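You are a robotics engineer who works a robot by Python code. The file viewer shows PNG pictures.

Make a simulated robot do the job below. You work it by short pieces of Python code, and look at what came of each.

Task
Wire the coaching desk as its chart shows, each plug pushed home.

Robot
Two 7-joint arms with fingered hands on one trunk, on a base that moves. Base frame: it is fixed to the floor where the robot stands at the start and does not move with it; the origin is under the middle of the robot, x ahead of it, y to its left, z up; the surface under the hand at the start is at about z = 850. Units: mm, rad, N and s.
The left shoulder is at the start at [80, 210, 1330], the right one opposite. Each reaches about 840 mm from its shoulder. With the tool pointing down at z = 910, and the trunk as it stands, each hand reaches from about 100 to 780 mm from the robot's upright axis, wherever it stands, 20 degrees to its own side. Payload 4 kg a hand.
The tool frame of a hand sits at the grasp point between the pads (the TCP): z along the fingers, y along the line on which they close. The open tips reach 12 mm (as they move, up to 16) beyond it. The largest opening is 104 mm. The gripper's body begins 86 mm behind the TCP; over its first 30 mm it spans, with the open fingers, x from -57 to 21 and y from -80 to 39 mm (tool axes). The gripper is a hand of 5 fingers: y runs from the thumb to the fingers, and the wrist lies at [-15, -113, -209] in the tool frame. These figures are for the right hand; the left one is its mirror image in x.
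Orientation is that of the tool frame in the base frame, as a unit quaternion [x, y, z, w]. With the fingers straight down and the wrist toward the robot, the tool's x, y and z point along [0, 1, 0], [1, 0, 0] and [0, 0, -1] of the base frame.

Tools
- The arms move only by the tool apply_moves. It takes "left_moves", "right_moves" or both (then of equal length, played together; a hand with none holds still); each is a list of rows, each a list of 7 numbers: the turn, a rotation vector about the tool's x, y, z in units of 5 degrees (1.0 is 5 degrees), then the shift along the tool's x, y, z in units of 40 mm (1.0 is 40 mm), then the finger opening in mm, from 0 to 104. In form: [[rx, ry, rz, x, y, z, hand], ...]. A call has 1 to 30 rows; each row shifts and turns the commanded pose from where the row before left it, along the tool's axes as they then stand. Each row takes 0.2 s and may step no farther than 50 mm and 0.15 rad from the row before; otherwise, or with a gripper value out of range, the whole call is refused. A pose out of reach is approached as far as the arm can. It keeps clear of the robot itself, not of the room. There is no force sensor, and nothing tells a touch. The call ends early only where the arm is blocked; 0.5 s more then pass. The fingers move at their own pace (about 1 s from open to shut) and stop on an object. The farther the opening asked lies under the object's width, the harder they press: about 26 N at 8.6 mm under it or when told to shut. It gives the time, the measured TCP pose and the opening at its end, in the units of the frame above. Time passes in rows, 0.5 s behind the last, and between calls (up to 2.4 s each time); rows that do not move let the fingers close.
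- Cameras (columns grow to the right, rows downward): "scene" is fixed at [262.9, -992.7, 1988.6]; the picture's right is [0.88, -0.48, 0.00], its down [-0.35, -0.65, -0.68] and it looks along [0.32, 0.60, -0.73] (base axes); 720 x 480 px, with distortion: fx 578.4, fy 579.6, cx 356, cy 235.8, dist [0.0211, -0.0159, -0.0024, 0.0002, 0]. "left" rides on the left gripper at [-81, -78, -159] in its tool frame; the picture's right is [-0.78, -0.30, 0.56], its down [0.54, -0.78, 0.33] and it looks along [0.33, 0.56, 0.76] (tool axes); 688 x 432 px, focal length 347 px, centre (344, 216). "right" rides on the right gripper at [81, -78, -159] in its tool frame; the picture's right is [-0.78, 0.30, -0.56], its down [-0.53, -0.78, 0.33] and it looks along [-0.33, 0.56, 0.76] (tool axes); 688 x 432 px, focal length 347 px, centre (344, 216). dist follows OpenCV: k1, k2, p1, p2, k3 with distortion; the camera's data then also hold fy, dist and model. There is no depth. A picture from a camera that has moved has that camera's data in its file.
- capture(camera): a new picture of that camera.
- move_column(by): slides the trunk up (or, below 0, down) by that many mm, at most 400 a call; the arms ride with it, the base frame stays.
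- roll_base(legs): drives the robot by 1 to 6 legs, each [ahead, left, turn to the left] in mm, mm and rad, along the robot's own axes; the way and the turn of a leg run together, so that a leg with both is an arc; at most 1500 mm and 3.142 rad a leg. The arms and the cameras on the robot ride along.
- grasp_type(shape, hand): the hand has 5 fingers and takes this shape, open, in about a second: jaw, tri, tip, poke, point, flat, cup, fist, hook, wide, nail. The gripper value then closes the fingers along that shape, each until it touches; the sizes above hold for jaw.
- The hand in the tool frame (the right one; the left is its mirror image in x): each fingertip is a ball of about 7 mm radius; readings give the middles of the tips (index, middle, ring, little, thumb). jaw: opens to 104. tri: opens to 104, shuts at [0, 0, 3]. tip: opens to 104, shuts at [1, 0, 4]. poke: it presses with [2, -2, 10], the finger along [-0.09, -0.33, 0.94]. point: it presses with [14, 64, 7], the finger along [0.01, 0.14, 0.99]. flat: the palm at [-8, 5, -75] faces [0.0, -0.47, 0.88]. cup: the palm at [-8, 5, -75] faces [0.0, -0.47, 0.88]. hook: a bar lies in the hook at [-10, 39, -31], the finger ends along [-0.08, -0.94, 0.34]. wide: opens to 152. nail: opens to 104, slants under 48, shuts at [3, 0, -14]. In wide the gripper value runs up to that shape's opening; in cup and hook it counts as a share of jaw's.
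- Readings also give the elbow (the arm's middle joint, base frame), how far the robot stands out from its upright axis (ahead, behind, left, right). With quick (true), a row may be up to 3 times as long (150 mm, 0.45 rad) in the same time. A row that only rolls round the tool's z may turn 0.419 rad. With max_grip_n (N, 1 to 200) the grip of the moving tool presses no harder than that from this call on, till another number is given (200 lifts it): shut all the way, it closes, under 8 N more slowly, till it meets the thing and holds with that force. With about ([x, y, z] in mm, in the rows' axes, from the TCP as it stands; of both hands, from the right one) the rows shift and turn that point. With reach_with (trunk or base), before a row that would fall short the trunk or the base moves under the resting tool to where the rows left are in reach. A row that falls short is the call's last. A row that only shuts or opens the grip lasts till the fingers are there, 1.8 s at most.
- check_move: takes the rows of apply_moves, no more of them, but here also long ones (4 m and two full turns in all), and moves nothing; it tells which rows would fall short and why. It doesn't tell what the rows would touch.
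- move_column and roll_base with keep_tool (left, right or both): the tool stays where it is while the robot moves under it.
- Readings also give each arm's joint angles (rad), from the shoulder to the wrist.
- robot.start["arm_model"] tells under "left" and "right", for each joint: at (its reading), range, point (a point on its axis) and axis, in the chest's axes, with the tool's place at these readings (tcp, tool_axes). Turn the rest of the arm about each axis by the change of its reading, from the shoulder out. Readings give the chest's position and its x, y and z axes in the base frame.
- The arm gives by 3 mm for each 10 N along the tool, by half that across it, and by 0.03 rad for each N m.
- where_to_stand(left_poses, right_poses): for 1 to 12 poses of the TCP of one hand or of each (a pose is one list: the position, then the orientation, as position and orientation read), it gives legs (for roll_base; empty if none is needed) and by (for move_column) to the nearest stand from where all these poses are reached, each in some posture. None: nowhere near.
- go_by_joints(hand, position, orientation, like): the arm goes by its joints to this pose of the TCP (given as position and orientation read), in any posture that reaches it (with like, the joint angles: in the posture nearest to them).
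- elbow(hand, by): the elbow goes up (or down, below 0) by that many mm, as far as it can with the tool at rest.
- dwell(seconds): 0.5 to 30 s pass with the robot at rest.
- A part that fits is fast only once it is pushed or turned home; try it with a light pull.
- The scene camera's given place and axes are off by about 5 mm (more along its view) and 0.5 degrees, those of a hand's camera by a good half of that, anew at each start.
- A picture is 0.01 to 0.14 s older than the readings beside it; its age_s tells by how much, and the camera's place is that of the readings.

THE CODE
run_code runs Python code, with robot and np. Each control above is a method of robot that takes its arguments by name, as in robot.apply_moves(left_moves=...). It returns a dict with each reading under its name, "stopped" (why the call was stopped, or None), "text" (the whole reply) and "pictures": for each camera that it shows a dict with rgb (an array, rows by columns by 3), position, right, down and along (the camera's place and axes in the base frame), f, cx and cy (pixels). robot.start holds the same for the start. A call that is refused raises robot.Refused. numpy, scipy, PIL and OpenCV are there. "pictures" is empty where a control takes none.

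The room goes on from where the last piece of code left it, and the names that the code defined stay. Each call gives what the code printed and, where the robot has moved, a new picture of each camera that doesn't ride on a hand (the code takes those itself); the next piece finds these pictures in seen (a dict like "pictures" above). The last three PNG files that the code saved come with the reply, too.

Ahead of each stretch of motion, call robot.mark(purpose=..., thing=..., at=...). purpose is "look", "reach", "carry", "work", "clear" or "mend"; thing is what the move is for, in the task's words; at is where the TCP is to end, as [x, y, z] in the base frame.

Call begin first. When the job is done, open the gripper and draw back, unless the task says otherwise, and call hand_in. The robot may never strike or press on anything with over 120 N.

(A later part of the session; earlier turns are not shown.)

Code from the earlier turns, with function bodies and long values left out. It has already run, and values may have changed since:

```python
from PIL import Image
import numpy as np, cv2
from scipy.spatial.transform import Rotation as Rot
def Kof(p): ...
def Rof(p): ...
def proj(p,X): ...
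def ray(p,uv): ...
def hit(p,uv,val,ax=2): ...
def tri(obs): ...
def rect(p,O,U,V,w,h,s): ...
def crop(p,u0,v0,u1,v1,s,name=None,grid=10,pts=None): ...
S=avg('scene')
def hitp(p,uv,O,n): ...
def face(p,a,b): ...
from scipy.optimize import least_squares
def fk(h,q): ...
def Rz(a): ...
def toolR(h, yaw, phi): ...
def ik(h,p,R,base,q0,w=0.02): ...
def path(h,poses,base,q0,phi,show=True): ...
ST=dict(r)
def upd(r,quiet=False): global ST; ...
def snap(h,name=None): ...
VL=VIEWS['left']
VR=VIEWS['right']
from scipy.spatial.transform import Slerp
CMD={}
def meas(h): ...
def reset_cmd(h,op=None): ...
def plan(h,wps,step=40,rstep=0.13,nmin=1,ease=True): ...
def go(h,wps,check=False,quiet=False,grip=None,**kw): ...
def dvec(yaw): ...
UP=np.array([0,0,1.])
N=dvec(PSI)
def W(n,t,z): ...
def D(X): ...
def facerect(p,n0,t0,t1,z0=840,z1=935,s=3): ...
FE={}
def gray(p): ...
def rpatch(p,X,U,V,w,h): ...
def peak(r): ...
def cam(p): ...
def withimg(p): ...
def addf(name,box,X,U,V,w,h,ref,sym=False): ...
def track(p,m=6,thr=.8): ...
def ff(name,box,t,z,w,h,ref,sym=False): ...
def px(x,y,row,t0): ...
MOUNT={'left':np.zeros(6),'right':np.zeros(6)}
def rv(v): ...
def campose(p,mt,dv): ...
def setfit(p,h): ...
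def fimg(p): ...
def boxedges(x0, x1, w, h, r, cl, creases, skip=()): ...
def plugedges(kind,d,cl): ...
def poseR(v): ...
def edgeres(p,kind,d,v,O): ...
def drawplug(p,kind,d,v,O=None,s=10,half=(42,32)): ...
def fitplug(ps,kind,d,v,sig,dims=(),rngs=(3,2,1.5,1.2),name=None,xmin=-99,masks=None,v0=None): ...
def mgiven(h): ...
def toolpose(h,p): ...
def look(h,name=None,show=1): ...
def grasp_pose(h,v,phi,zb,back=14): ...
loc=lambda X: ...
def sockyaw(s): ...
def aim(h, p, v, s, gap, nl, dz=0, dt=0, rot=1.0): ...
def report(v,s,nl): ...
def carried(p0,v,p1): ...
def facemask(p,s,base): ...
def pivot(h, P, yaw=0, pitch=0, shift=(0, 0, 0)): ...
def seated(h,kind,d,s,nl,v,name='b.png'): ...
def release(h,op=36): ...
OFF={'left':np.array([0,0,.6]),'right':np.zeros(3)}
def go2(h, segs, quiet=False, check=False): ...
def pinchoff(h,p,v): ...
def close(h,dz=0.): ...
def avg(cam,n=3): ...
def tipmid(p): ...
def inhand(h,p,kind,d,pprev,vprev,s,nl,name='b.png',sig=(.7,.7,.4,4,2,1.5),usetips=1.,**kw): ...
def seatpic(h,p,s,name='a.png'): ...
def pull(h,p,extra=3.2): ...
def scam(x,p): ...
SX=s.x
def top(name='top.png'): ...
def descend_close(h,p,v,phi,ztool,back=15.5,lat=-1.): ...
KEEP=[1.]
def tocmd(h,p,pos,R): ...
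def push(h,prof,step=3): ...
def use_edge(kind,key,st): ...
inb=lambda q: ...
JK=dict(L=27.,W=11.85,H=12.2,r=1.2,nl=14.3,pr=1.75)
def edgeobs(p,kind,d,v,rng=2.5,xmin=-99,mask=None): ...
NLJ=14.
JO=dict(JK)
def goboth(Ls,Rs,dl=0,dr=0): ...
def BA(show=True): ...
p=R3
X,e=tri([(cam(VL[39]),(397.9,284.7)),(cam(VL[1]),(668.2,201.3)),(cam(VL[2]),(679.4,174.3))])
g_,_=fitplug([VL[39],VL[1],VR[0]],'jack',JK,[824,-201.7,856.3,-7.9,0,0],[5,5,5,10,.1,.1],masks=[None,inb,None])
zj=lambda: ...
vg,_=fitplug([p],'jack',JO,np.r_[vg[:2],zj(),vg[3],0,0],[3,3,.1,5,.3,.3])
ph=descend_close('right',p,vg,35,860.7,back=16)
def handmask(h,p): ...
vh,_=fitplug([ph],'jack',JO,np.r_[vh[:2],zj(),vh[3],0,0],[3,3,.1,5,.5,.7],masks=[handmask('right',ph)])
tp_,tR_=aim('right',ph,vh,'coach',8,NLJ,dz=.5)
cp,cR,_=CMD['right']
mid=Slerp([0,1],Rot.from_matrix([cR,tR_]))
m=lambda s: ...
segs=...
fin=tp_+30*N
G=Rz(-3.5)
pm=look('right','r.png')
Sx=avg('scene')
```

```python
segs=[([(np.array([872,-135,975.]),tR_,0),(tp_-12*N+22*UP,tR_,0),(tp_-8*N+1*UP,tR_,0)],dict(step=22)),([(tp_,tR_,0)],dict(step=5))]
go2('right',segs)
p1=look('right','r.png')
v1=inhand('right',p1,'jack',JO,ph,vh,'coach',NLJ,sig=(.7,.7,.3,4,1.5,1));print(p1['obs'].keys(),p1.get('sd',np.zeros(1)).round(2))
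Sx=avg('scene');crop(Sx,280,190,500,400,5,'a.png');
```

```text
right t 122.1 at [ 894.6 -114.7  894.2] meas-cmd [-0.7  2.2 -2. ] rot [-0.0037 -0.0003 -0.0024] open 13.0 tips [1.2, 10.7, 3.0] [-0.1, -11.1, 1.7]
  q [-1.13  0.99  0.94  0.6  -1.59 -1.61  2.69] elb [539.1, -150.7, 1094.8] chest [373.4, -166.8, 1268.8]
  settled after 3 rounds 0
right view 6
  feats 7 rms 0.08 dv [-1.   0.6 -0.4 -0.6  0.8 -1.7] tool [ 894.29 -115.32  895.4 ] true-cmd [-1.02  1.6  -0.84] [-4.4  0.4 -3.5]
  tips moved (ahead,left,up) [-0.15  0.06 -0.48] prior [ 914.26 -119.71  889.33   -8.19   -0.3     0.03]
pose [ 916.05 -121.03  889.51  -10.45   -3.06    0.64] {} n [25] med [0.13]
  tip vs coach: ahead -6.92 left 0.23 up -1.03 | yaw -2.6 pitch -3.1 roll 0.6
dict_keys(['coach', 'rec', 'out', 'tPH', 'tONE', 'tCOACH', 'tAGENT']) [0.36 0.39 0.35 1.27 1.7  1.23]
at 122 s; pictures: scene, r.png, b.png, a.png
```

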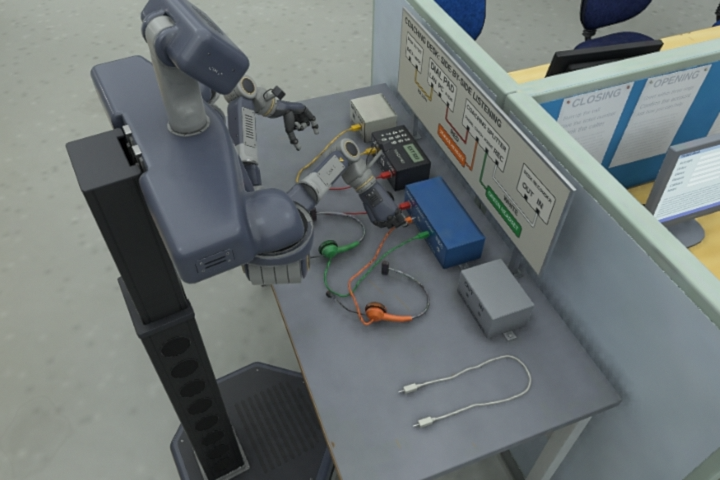

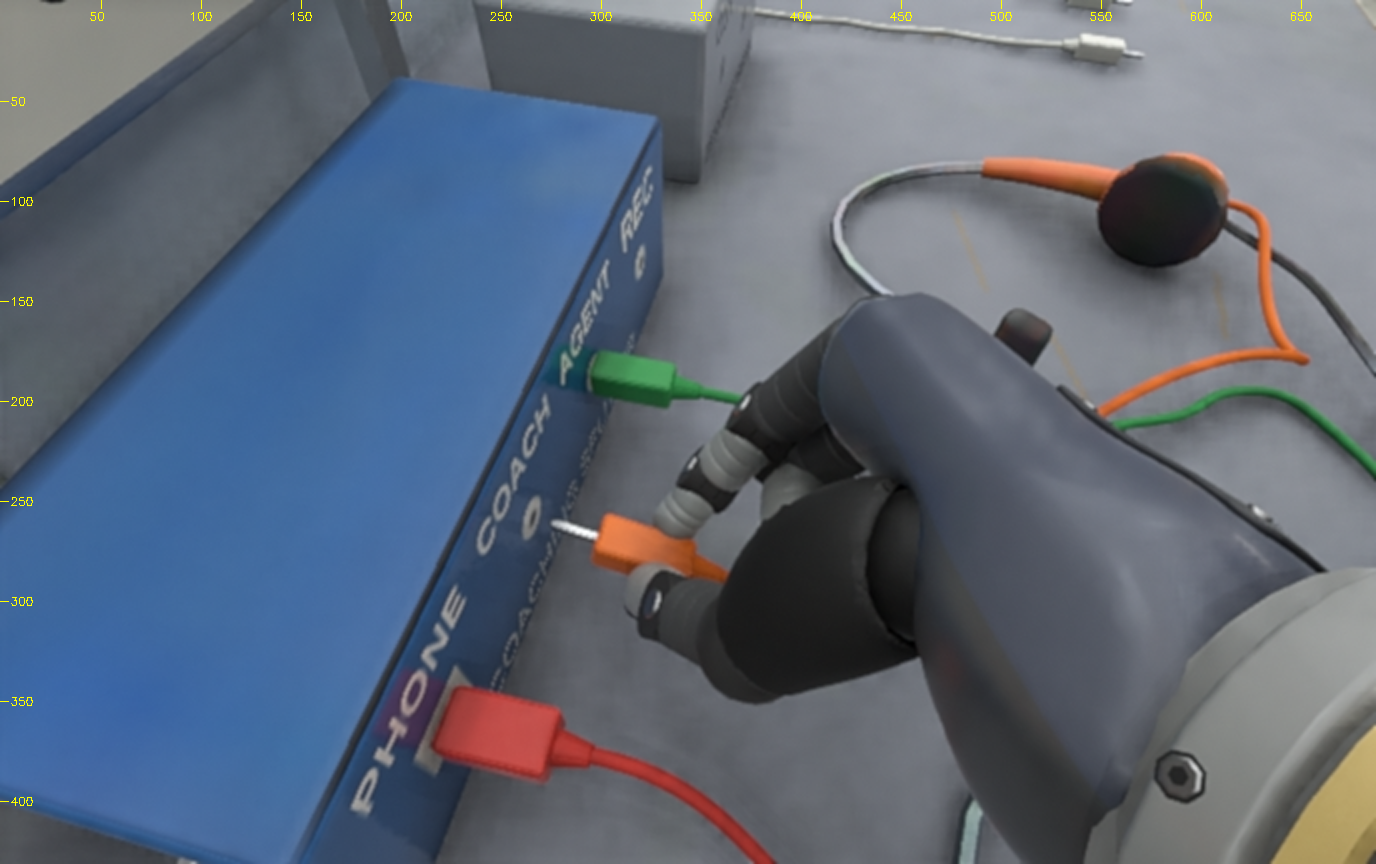

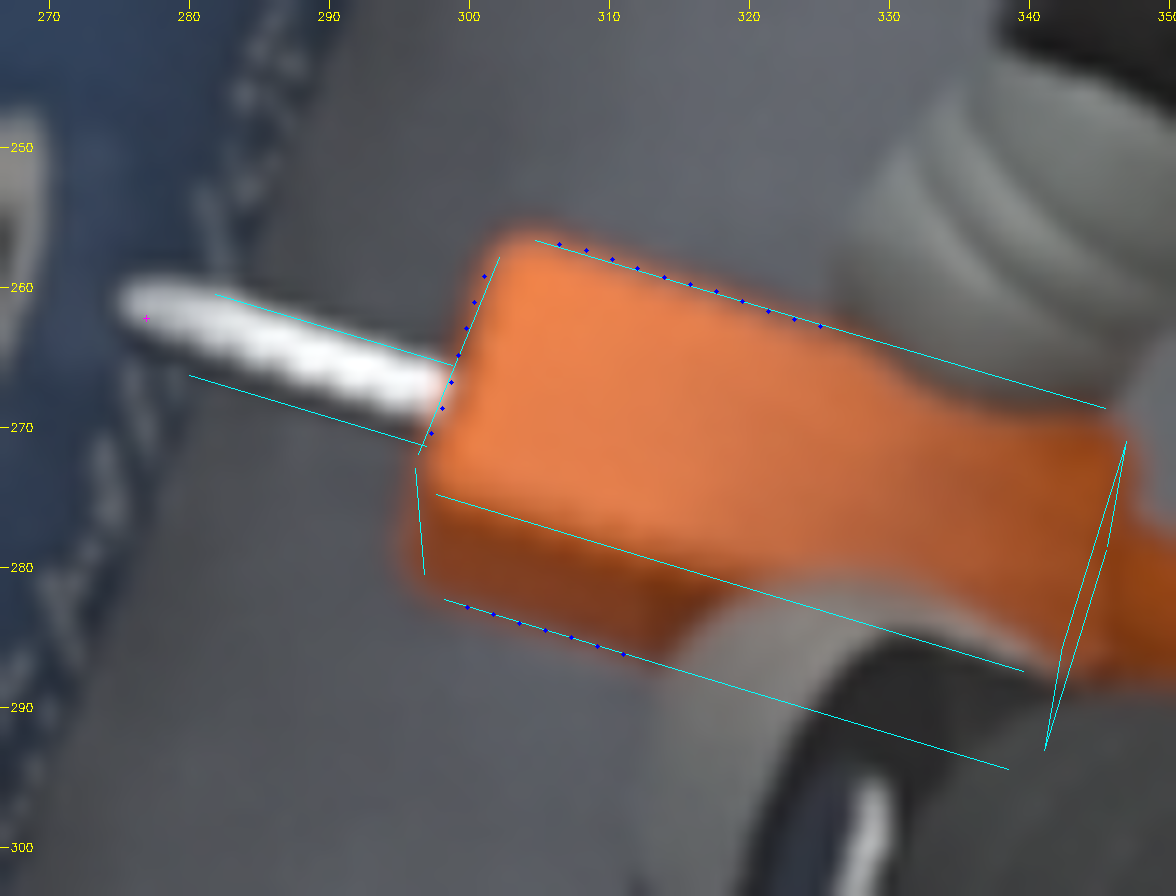

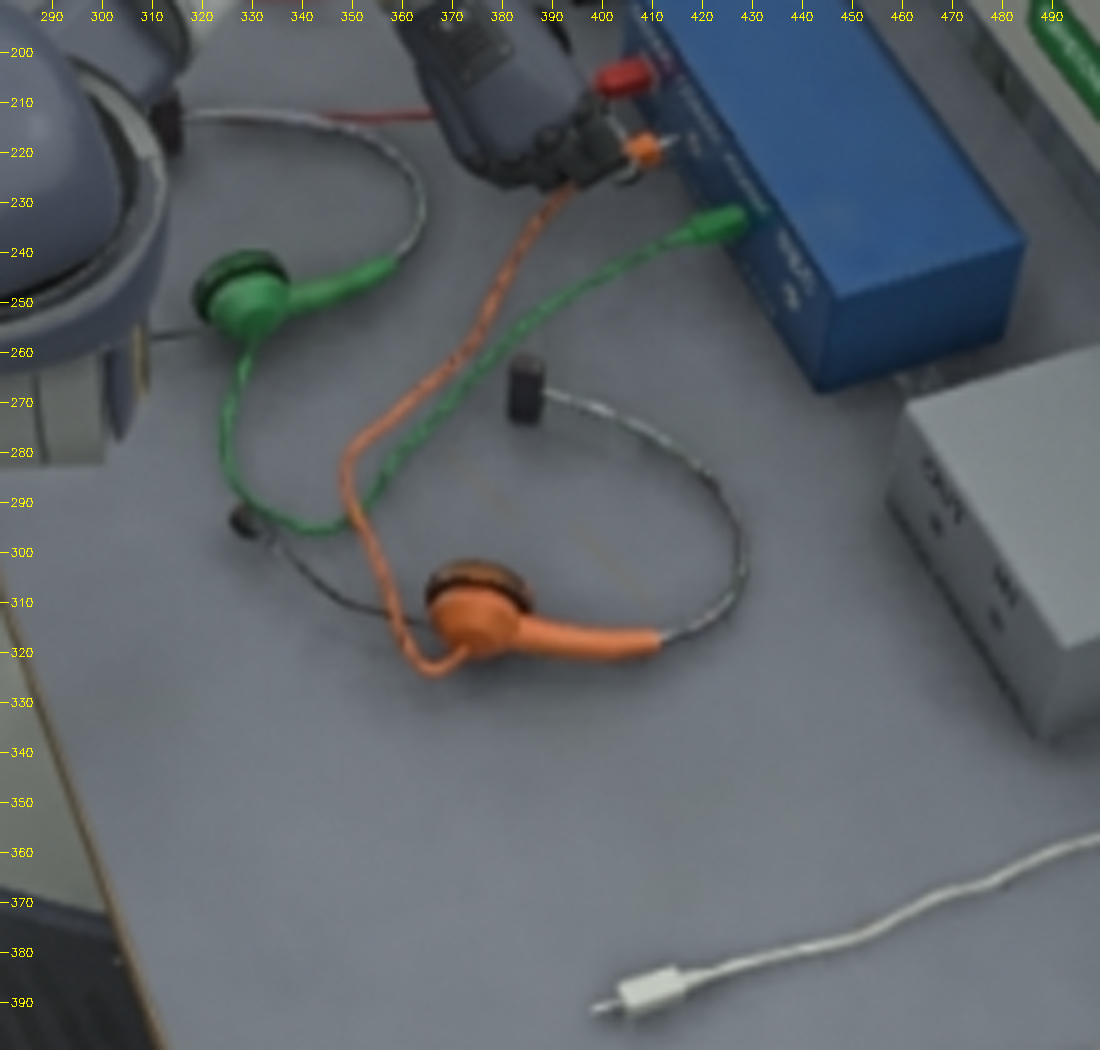

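```python
ims=[crop(q,268,248,356,298,11) for q in (ph,pm,p1)]
Sx=avg('scene',12);Sq=scam(SX,Sx)
b=crop(Sx,398,205,428,230,22,pts=[proj(Sq,FE['coach']['X'])],grid=5)
bb=np.zeros((1650,660,3),np.uint8);bb[:550]=b
Image.fromarray(np.hstack([np.vstack(ims),bb])).save('a.png')
print(proj(Sq,FE['coach']['X']),proj(Sq,FE['rec']['X']))
```

```text
[418.31361305 218.26443275] [437.66356294 248.79691288]
at 122 s; pictures: a.png
```

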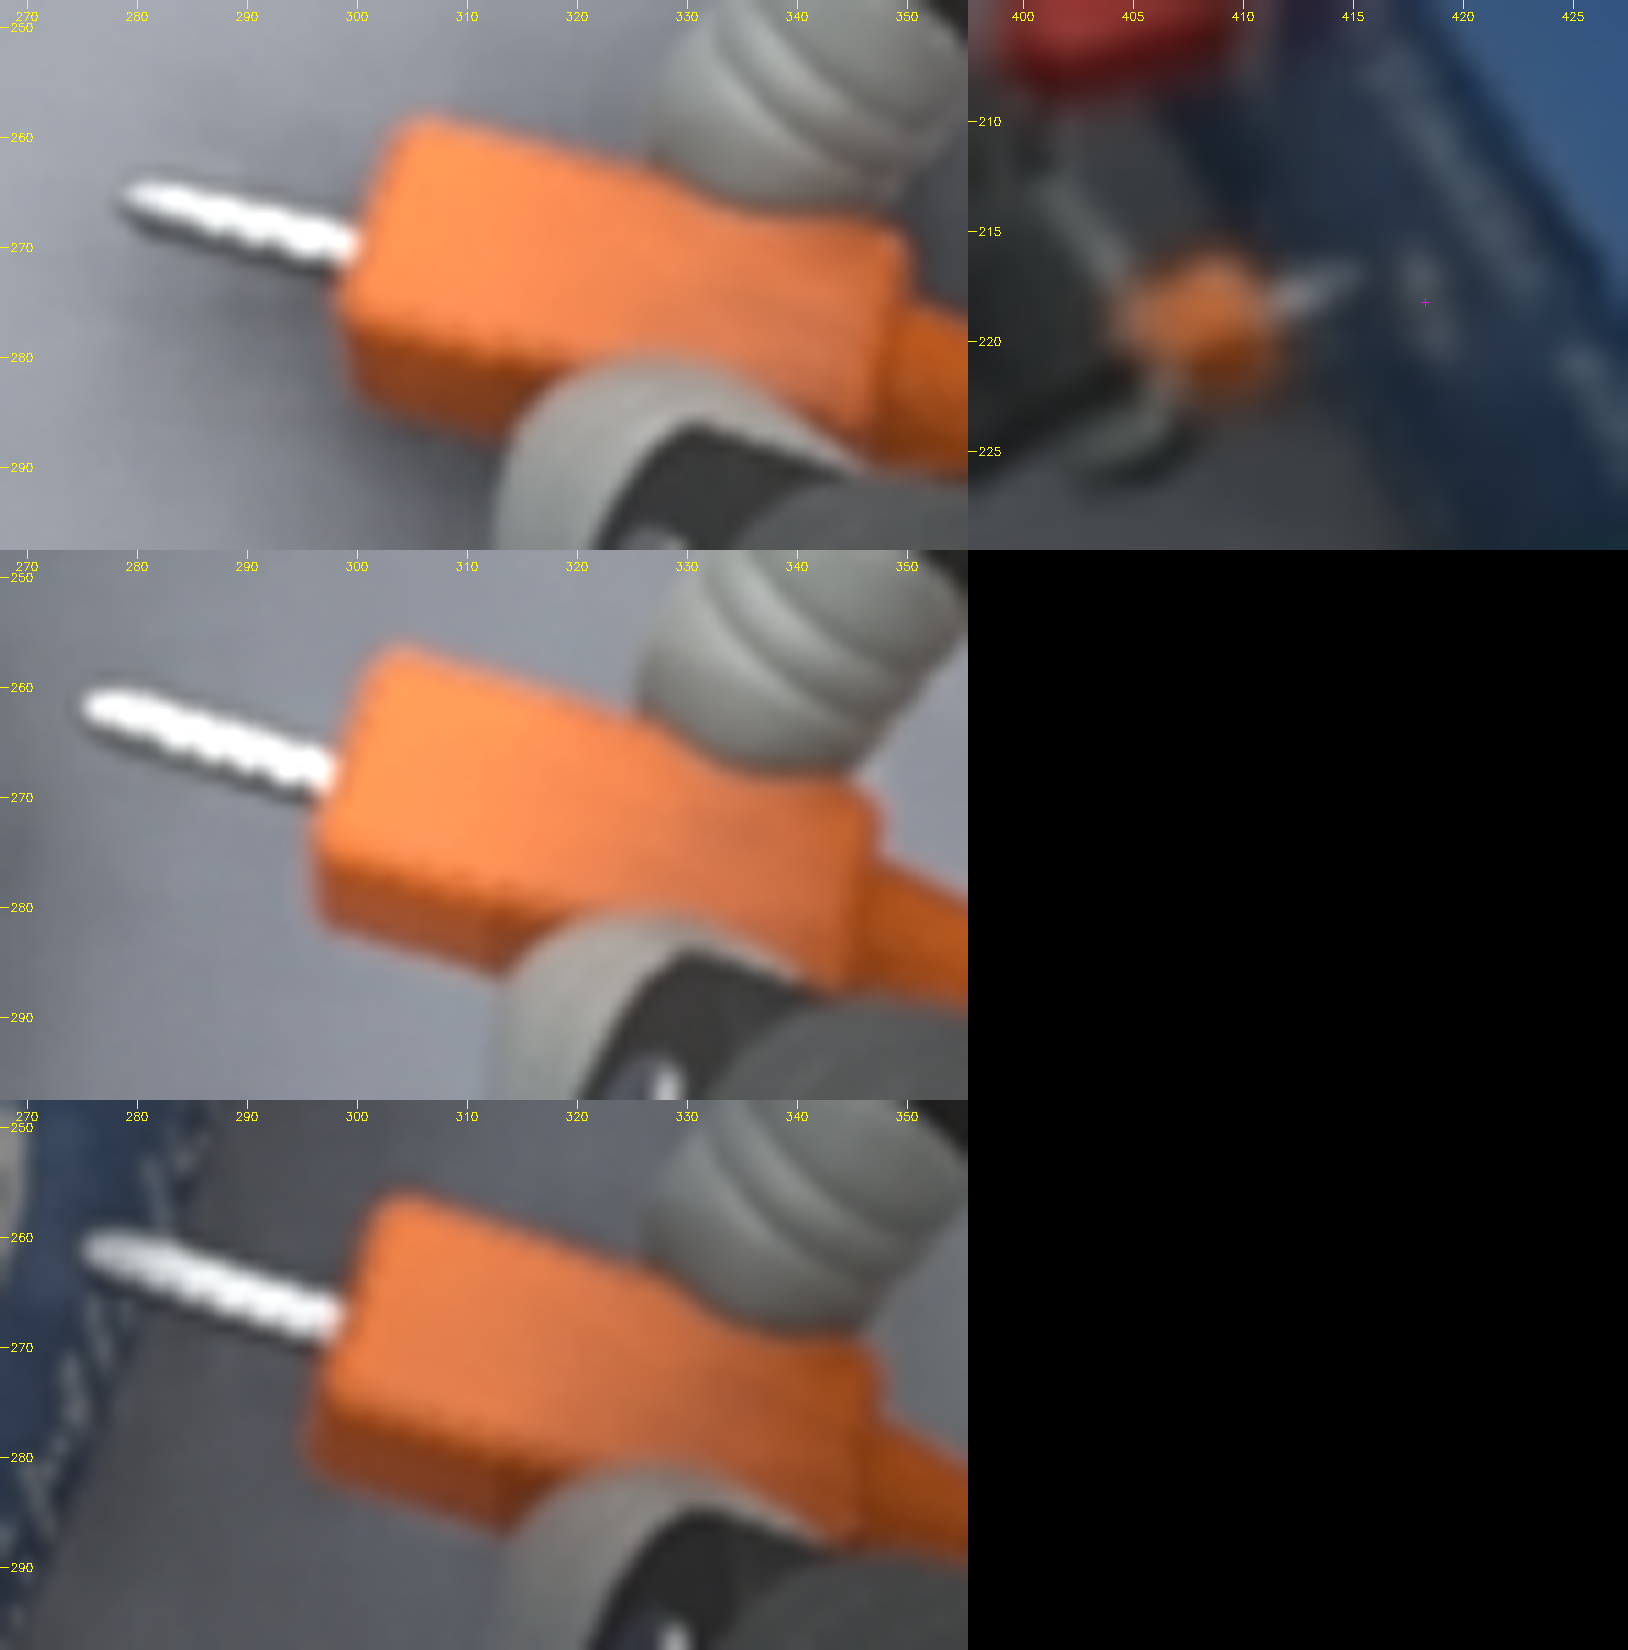

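```python
print(MOUNT['right'].round(2),FE['coach']['X'],zj())
vh,_=fitplug([ph],'jack',JO,np.r_[vh[:2],zj(),vh[3],0,0],[3,3,.1,5,.5,.7],masks=[handmask('right',ph)])
# refit the scene camera to the present model
obsS=[(FE[k]['X'],uv) for k,uv in [('data',(353.5,116)),('voice',(360.2,126)),('lan',(374.7,149.8)),('pc',(382,161.8)),('audio',(389.8,173.8)),('phone',(409.3,204.2)),('coach',(418.3,218.3)),('agent',(427.7,233)),('rec',(437.8,249)),('out',(466.5,294.5)),('in',(478.7,313.3))]]+[(np.array([864.7,75.8,859]),(358.7,190.7)),(np.array([811,-200,859]),(392,263.2))]
SX=least_squares(lambda x:np.r_[np.concatenate([(proj(scam(x,S),X)-uv)/.3 for X,uv in obsS]),x/np.array([4,4,5,7,7,7])],SX).x
Sq=scam(SX,Sx)
def blob(img,u,v,r=3.5,ch=2):
    g=img[v-6:v+7,u-6:u+7,0].astype(float);yy,xx=np.mgrid[v-6:v+7,u-6:u+7];w=np.clip(g-np.percentile(g,50)-8,0,None)*(((xx-u-.3)/1.9)**2+((yy-v-.3)/3.6)**2<1)
    return np.array([(w*xx).sum(),(w*yy).sum()])/w.sum()
ring=blob(S['rgb'],418,218);print('ring',ring,proj(Sq,FE['coach']['X']))
soff=ring-proj(Sq,FE['coach']['X'])
PT=np.array([[14,0,0],[-.4,-5.5,5.7],[-.4,5.5,5.7],[-.4,5.5,-5.7],[-26.6,-5.5,5.7]])
def reltrack(h,p0,v0,uv0,p,uv,s,extra=None,PT=PT):
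    vp=carried(p0,v0,p);tR=toolpose(h,p)[1];sh=tR@(tipmid(p)-tipmid(p0))
    tp0,tR0=toolpose(h,p0);pin=poseR(v0).T@(tp0+tR0@tipmid(p0)-v0[:3]);pin[1]=0;pin[2]-=1.5
    Pw=vp[:3]+poseR(vp)@pin+sh
    b=np.array(uv0)-proj(cam(p0),v0[:3]+PT@poseR(v0).T)
    def f(x):
        r=[((proj(cam(p),x[:3]+PT@poseR(x).T)+b-np.array(uv))/.4).ravel(),(x[:3]+poseR(x)@pin-Pw)/np.array([1.2,.8,.6]),[(x[5]-vp[5])/1.5]]
        if extra: r.append(extra(x))
        return np.concatenate(r)
    o=least_squares(f,vp);C=np.linalg.inv(o.jac.T@o.jac);J=np.array([0,0,1,0,-14*np.pi/180,0])
    print('  res',o.fun.round(1),'tip z sd %.2f'%np.sqrt(J@C@J));report(o.x,s,14);return o.x
uv0=[(278.2,265.3),(304.5,258.3),(298.3,275),(300.3,283.3),(349.5,268.5)]
uv1=[(275.2,261.2),(302.5,256),(296.5,273),(296.3,280.3),(346.5,270.3)]
v1=reltrack('right',ph,vh,uv0,p1,uv1,'coach')
for nm,X in (('tip',[13,0,.6]),('pin mid',[4,0,.6]),('top front mid',[-1,0,6]),('near bottom front',[-1,-5.5,-5.5])): print(nm,(proj(Sq,v1[:3]+poseR(v1)@np.array(X))+soff).round(2))
Image.fromarray(np.hstack([drawplug(p1,'jack',JO,v1,s=10),cv2.resize(drawplug(Sq,'jack',JO,v1,s=32,half=(12,10)),(768,640))])).save('a.png')
```

```text
[ 0.84  2.97 -1.55  2.66  6.04  0.56] [ 936.62328223 -124.74190175  891.28445551] 857.4600254516914
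pose [ 792.03 -506.43  857.46  -16.54   -0.04    0.08] {} n [23] med [0.07]
ring [418.24632353 218.04411765] [418.40635557 218.49834584]
  res [ 0.  -0.5  0.7  0.7 -1.4 -0.1 -0.6  0.6  1.6 -0.7  1.6 -0.2 -0.5 -0.4] tip z sd 0.77
  tip vs coach: ahead -6.93 left 1.33 up 2.45 | yaw -2.4 pitch -6.7 roll -0.9
tip [415.39 217.68]
pin mid [412.24 218.71]
top front mid [410.41 217.9 ]
near bottom front [411.36 222.23]
at 122 s; pictures: a.png
```

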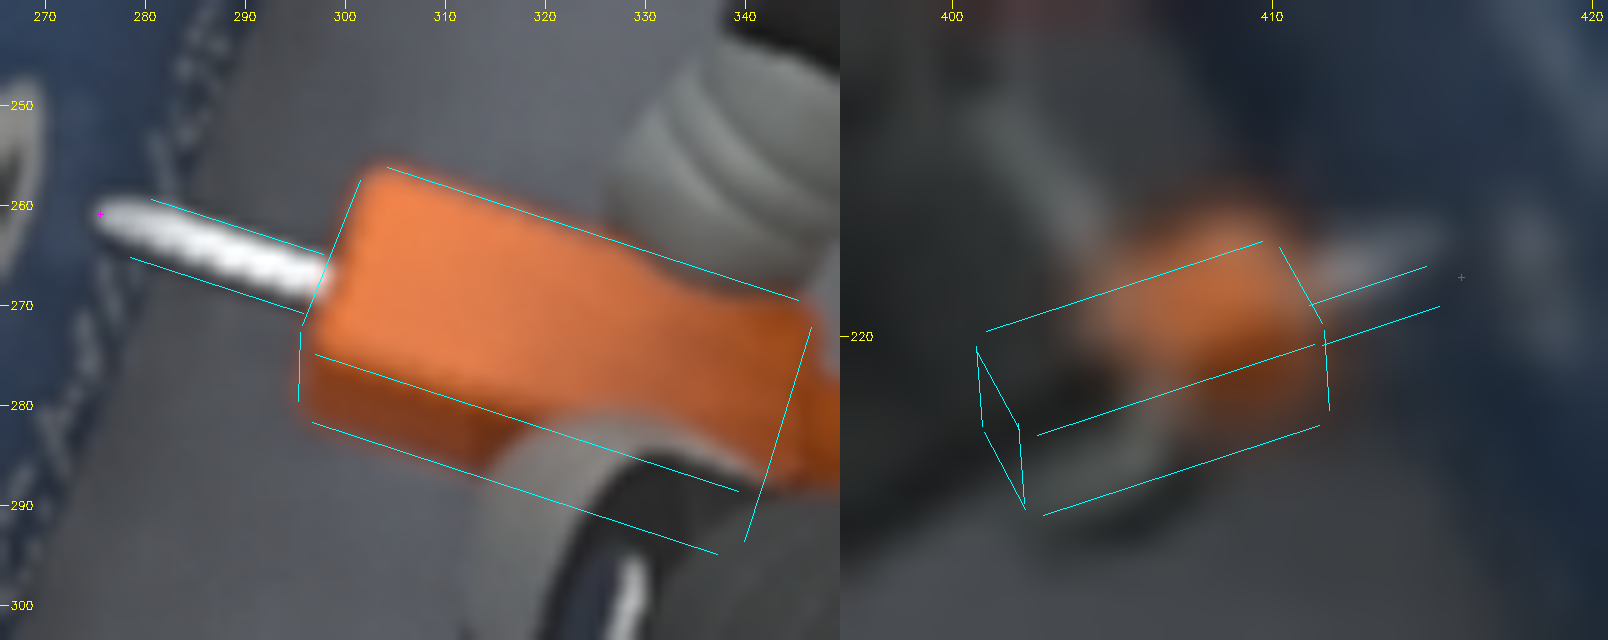

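```python
BA()
def sceneextra(Sq,soff,pts,sig=.3):
    def ex(x):
        r=[]
        for uv in pts:
            a,b=proj(Sq,x[:3]+np.array([[0,0,.6],[14,0,.6]])@poseR(x).T)+soff;t=(b-a)/np.linalg.norm(b-a)
            r.append((np.array(uv)-a)@np.array([-t[1],t[0]])/sig)
        return np.array(r)
    return ex
v1=reltrack('right',ph,vh,uv0,p1,uv1,'coach',extra=sceneextra(Sq,soff,[(414.8,217.0),(412.3,218.1)],.35))
KEEP[0]=.8;a=aim('right',p1,v1,'coach',2.5,NLJ,dz=0,rot=.35);KEEP[0]=1.
print(a[0]-CMD['right'][0])
fin=a[0]+24*N+4*UP+3*dvec(82)
go2('right',[([(*a,0)],dict(nmin=3)),([(fin,Rz(-2)@a[1],0)],dict(step=10))],check=True)
```

```text
mount [ 0.14 -2.12 -2.63  0.66  2.8   1.79  0.84  2.97 -1.56  2.66  6.04  0.56] sd [0.3 0.5 0.7 0.6 0.7 0.7 0.5 0.5 0.7 1.3 1.5 1.3]
{'out': array([947.86,  -6.74]), 'dial': array([946.54,  -6.63]), 'split': array([944.79,  -6.54]), 'recd': array([942.69,  -6.86]), 'chart': array([1090.16,   -5.98])}
{'data': [947.88, -488.15, 891.36], 'voice': [947.61, -430.62, 891.26], 'lan': [946.79, -307.77, 891.37], 'pc': [946.46, -249.69, 891.37], 'audio': [946.08, -191.69, 891.34], 'phone': [945.23, -56.76, 891.34], 'coach': [944.89, 1.42, 891.29], 'agent': [944.52, 59.42, 891.36], 'rec': [944.11, 117.44, 891.46], 'out': [942.9, 270.84, 891.23], 'in': [942.43, 328.8, 891.32]}
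right 11 rms 0.04 [ 0.2  0.5  0.1  0.4 -0.3  1.2] [0.6 0.7 0.4 1.4 1.3 1.3]
right 8 rms 0.03 [-0.5  0.3  0.   0.3  0.6  0.9] [0.5 0.5 0.3 1.5 1.6 1.4]
right 5 rms 0.04 [ 0.4  0.3  0.2  0.1 -0.6  0. ] [0.5 0.5 0.3 1.5 1.6 1.4]
right 2 rms 0.01 [ 0.9  0.1  0.1  0.1 -0.3 -0.2] [0.5 0.4 0.4 1.8 1.8 1.8]
right 1 rms 0.00 [ 0.2  0.3  0.   0.  -0.   0.1] [0.5 0.5 0.4 1.8 1.8 1.8]
right 6 rms 0.04 [-0.7 -0.3 -0.1  1.1  0.4 -0.5] [0.4 0.4 0.3 1.4 1.7 1.2]
right 7 rms 0.08 [-1.   0.6 -0.4 -0.6  0.8 -1.7] [0.4 0.4 0.4 1.3 1.7 1.2]
  res [-0.8 -0.6  0.8  0.7 -0.8  0.1 -1.1  0.6  2.1 -0.7  1.5  0.   0.2 -0.5 -1.2 -0.6] tip z sd 0.55
  tip vs coach: ahead -7.11 left 1.88 up 3.56 | yaw -1.7 pitch -8.0 roll -1.0
[ 4.09917994 -2.58232454 -1.95207411]
7 rows: every row is in reach
right fingertips at the last pose, as now bent (base frame): [[922.0, -130.0, 896.0], [885.0, -109.0, 944.0], [868.0, -103.0, 941.0], [855.0, -99.0, 938.0], [925.0, -108.0, 896.0]]
at 122 s; pictures: scene
```

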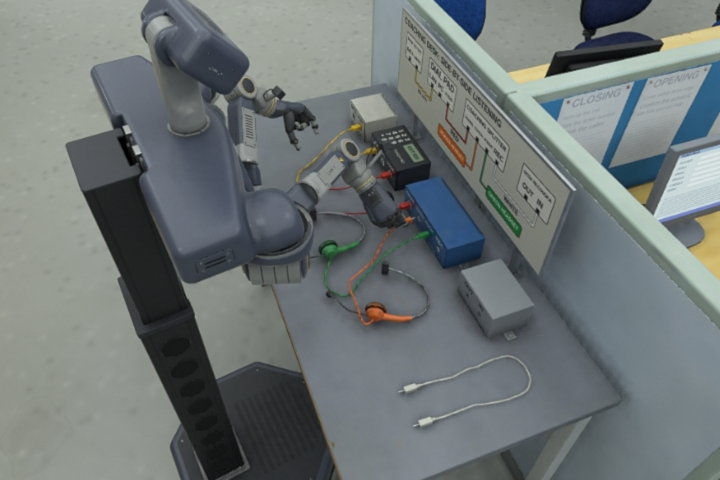

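```python
robot.mark(purpose='work',thing='orange headset plug into COACH',at=[float(x) for x in a[0]+16*N])
go('right',[(*a,0)],nmin=3)
p2=look('right');print(p2['obs'].keys())
v2=carried(p1,v1,p2);report(v2,'coach',14)
def both(h,p,v,s,d=JK,name='a.png'):
    global Sx,Sq
    Sx=avg('scene',10);Sq=scam(SX,Sx);Sq['cx']=Sq['cx']+soff[0];Sq['cy']=Sq['cy']+soff[1]
    A=drawplug(p,'jack',d,v,s=10,half=(48,32));B=drawplug(Sq,'jack',d,v,s=32,half=(12,10))
    Image.fromarray(np.hstack([A,B])).save(name)
    u,vv=proj(cam(p),FE[s]['X']).round().astype(int)
    crop(p,u-30,vv-22,u+30,vv+22,18,'b.png',pts=[proj(cam(p),FE[s]['X'])])
both('right',p2,v2,'coach')
```

```text
right t 123.2 at [ 896.6 -118.3  894.7] meas-cmd [-2.8  1.2  0.4] rot [-0.0046  0.0013  0.0036] open 13.0 tips [1.2, 10.7, 3.0] [-0.1, -11.1, 1.7]
  q [-1.12  1.    0.95  0.62 -1.57 -1.61  2.62] elb [543.7, -148.5, 1097.0] chest [373.3, -166.8, 1268.8]
right view 7
  feats 5 rms 0.02 dv [ 1.7 -0.2  0.2 -0.2 -0.1  0.6] tool [ 897.59 -118.87  895.27] true-cmd [-1.82  0.64  0.98] [-3.4  1.6  2.5]
dict_keys(['coach', 'rec', 'tPH', 'tONE', 'tCOACH'])
  tip vs coach: ahead -3.14 left -0.65 up 1.81 | yaw -0.8 pitch -5.1 roll -0.6
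at 123 s; pictures: scene, a.png, b.png
```

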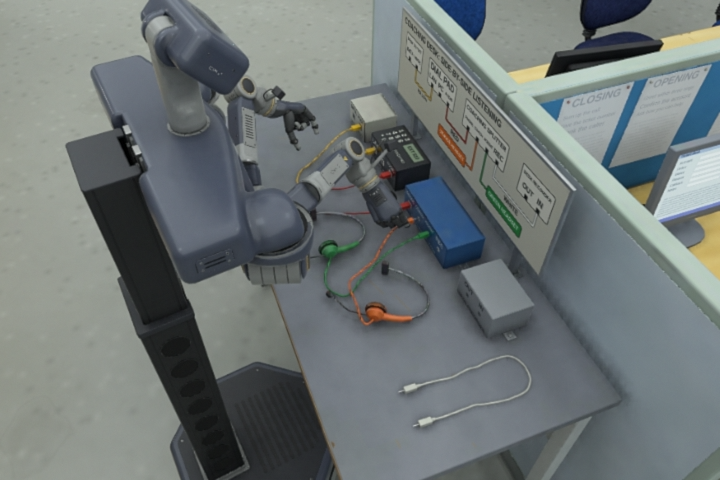

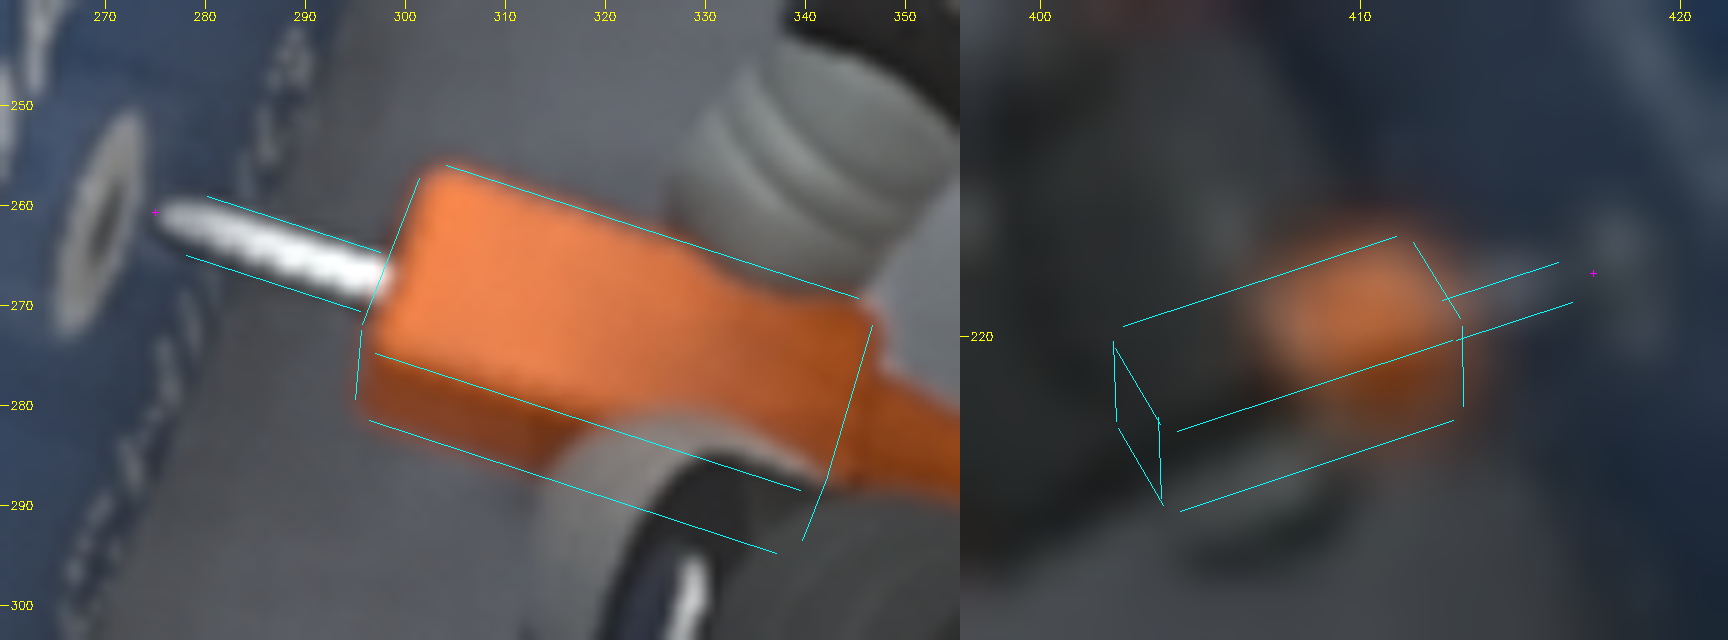

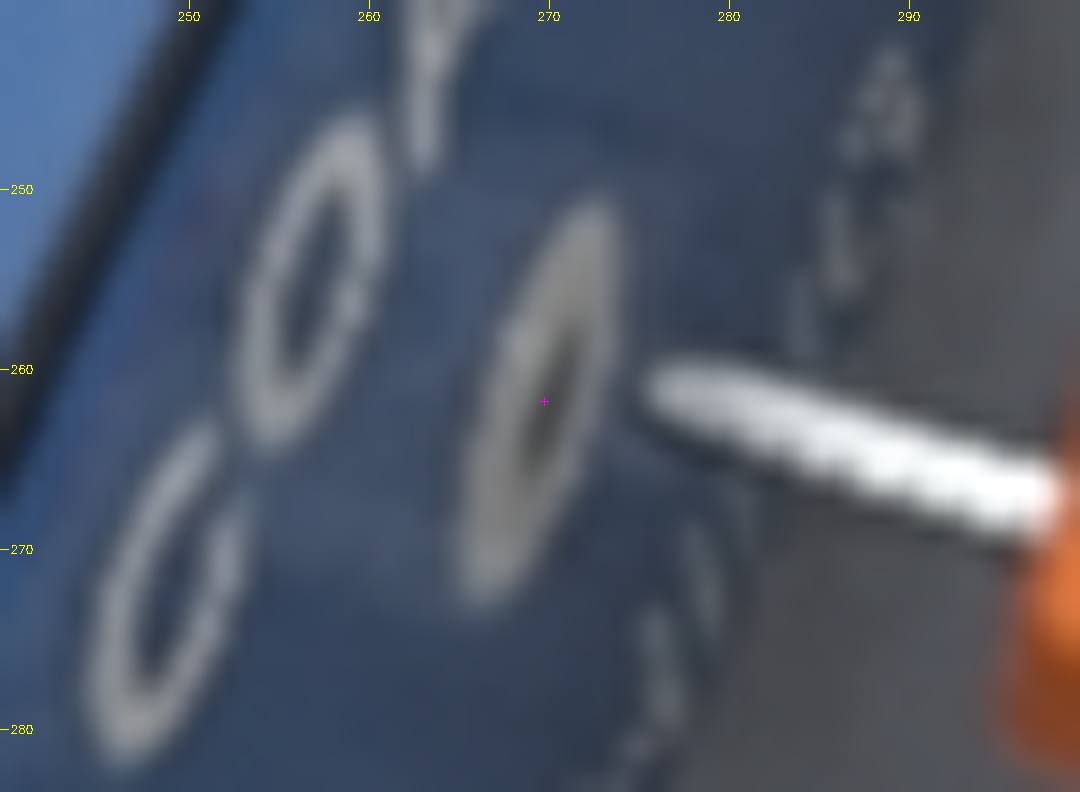

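```python
a=pivot('right',CMD['right'][0],shift=(2.4,.45,-1.7))
go('right',[(*a,0)],nmin=2,quiet=True)
p3=look('right');print(p3['obs'].keys())
v3=carried(p2,v2,p3);report(v3,'coach',14)
both('right',p3,v3,'coach')
```

```text
right t 123.8 at [ 901.5 -118.6  893.6] meas-cmd [-0.4  0.8  1. ] rot [-0.0066  0.0015  0.003 ] open 13.0 tips [1.2, 10.7, 3.0] [-0.1, -11.1, 1.7]
  settled after 1 rounds 0
right view 8
  feats 4 rms 0.03 dv [-0.5 -0.1 -0.2  0.4  0.3 -0.9] tool [ 900.31 -119.21  893.62] true-cmd [-1.54  0.18  1.03] [-5.1 -0.4  2.5]
dict_keys(['rec', 'tPH', 'tONE', 'tCOACH'])
  tip vs coach: ahead -0.58 left -0.59 up 0.08 | yaw -0.8 pitch -5.2 roll -0.6
at 124 s; pictures: scene, a.png, b.png
```

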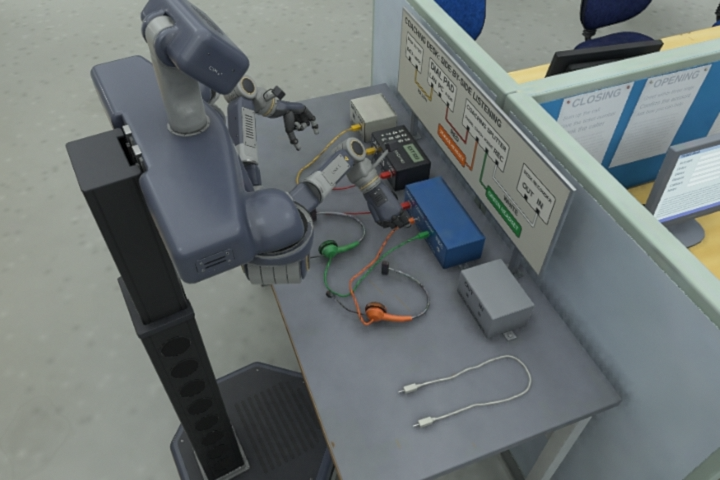

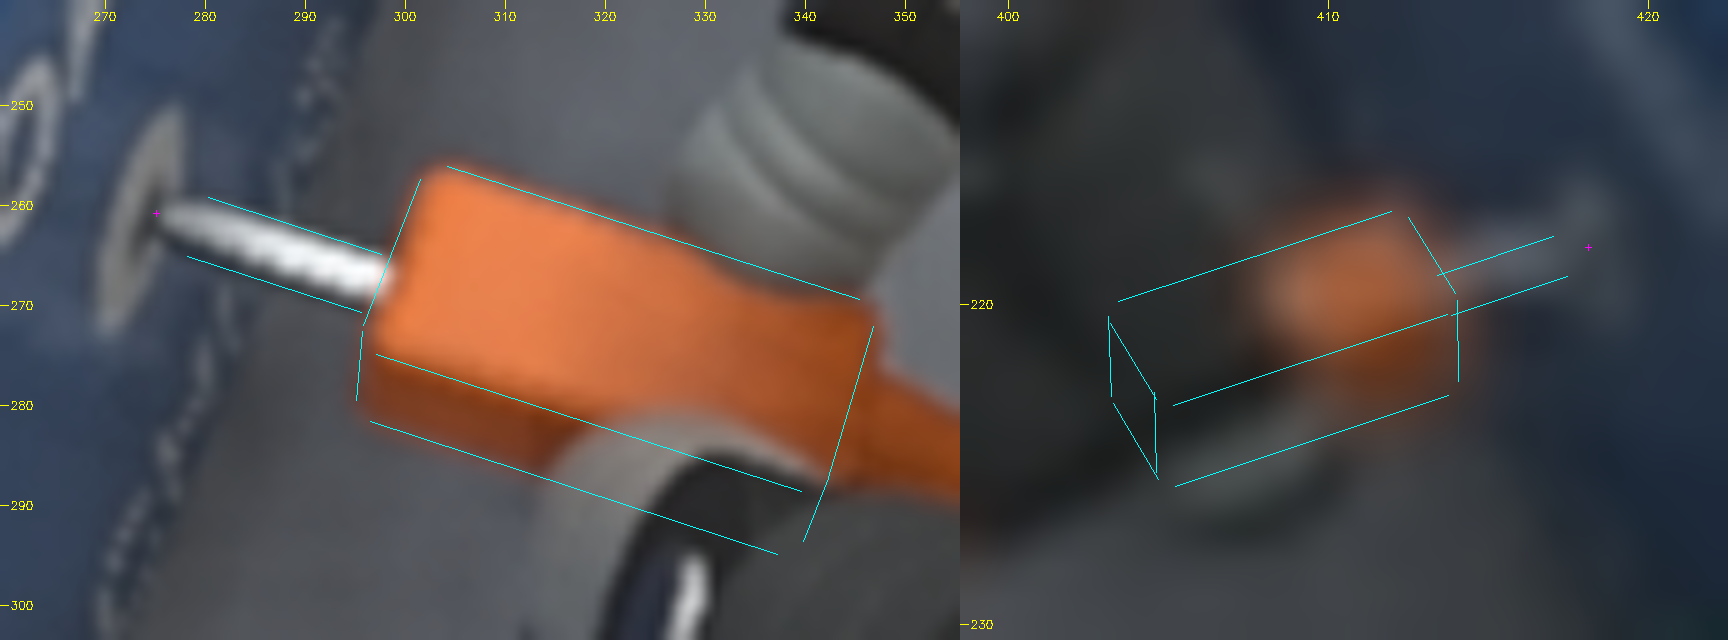

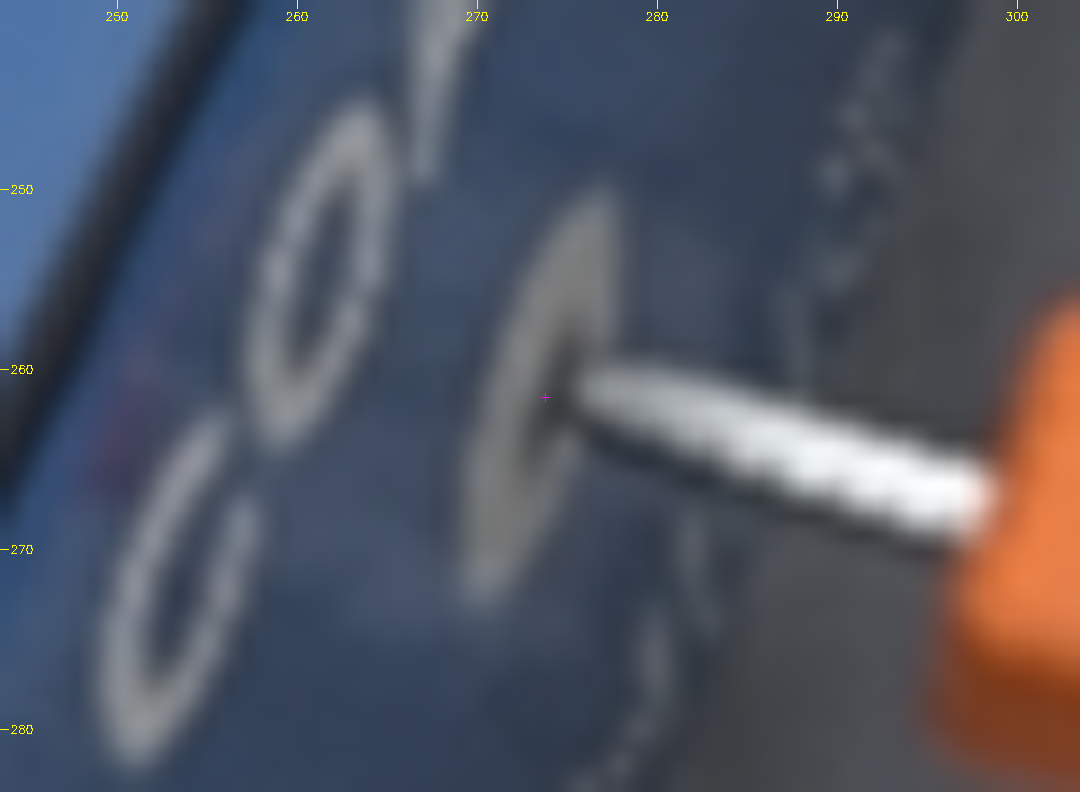

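```python
import inspect
h='right'
robot.mark(purpose='work',thing='orange headset plug into COACH',at=[float(x) for x in CMD[h][0]+16*N])
p4=push(h,[(2.5,-.25,.3,0),(5,-.5,.9,.3)],step=2)
v4=inhand(h,p4,'jack',JK,p3,v3,'coach',NLJ)
both(h,p4,v4,'coach')
seatpic(h,p4,'coach','c.png')
```

```text
right t 124.7 at [ 904.8 -120.5  895.1] meas-cmd [-2.1 -0.9  1.6] rot [-0.0031  0.0031 -0.0033] open 13.0 tips [1.2, 10.7, 3.0] [-0.1, -11.1, 1.7]
  settled after 5 rounds 0
right view 9
  feats 3 rms 0.03 dv [ 0.6 -0.1  0.4 -0.2 -0.2  0.2] tool [ 904.63 -119.61  894.37] true-cmd [-2.24 -0.04  0.88] [-5.5  3.9 -2.4]
  tips moved (ahead,left,up) [0. 0. 0.] prior [ 926.43 -123.78  890.76   -9.24   -5.01   -0.72]
pose [ 925.76 -123.03  890.63   -6.77   -5.91   -1.19] {} n [24] med [0.05]
  tip vs coach: ahead 2.98 left 0.40 up 0.90 | yaw 1.1 pitch -5.9 roll -1.2
at 125 s; pictures: scene, a.png, b.png, c.png
```

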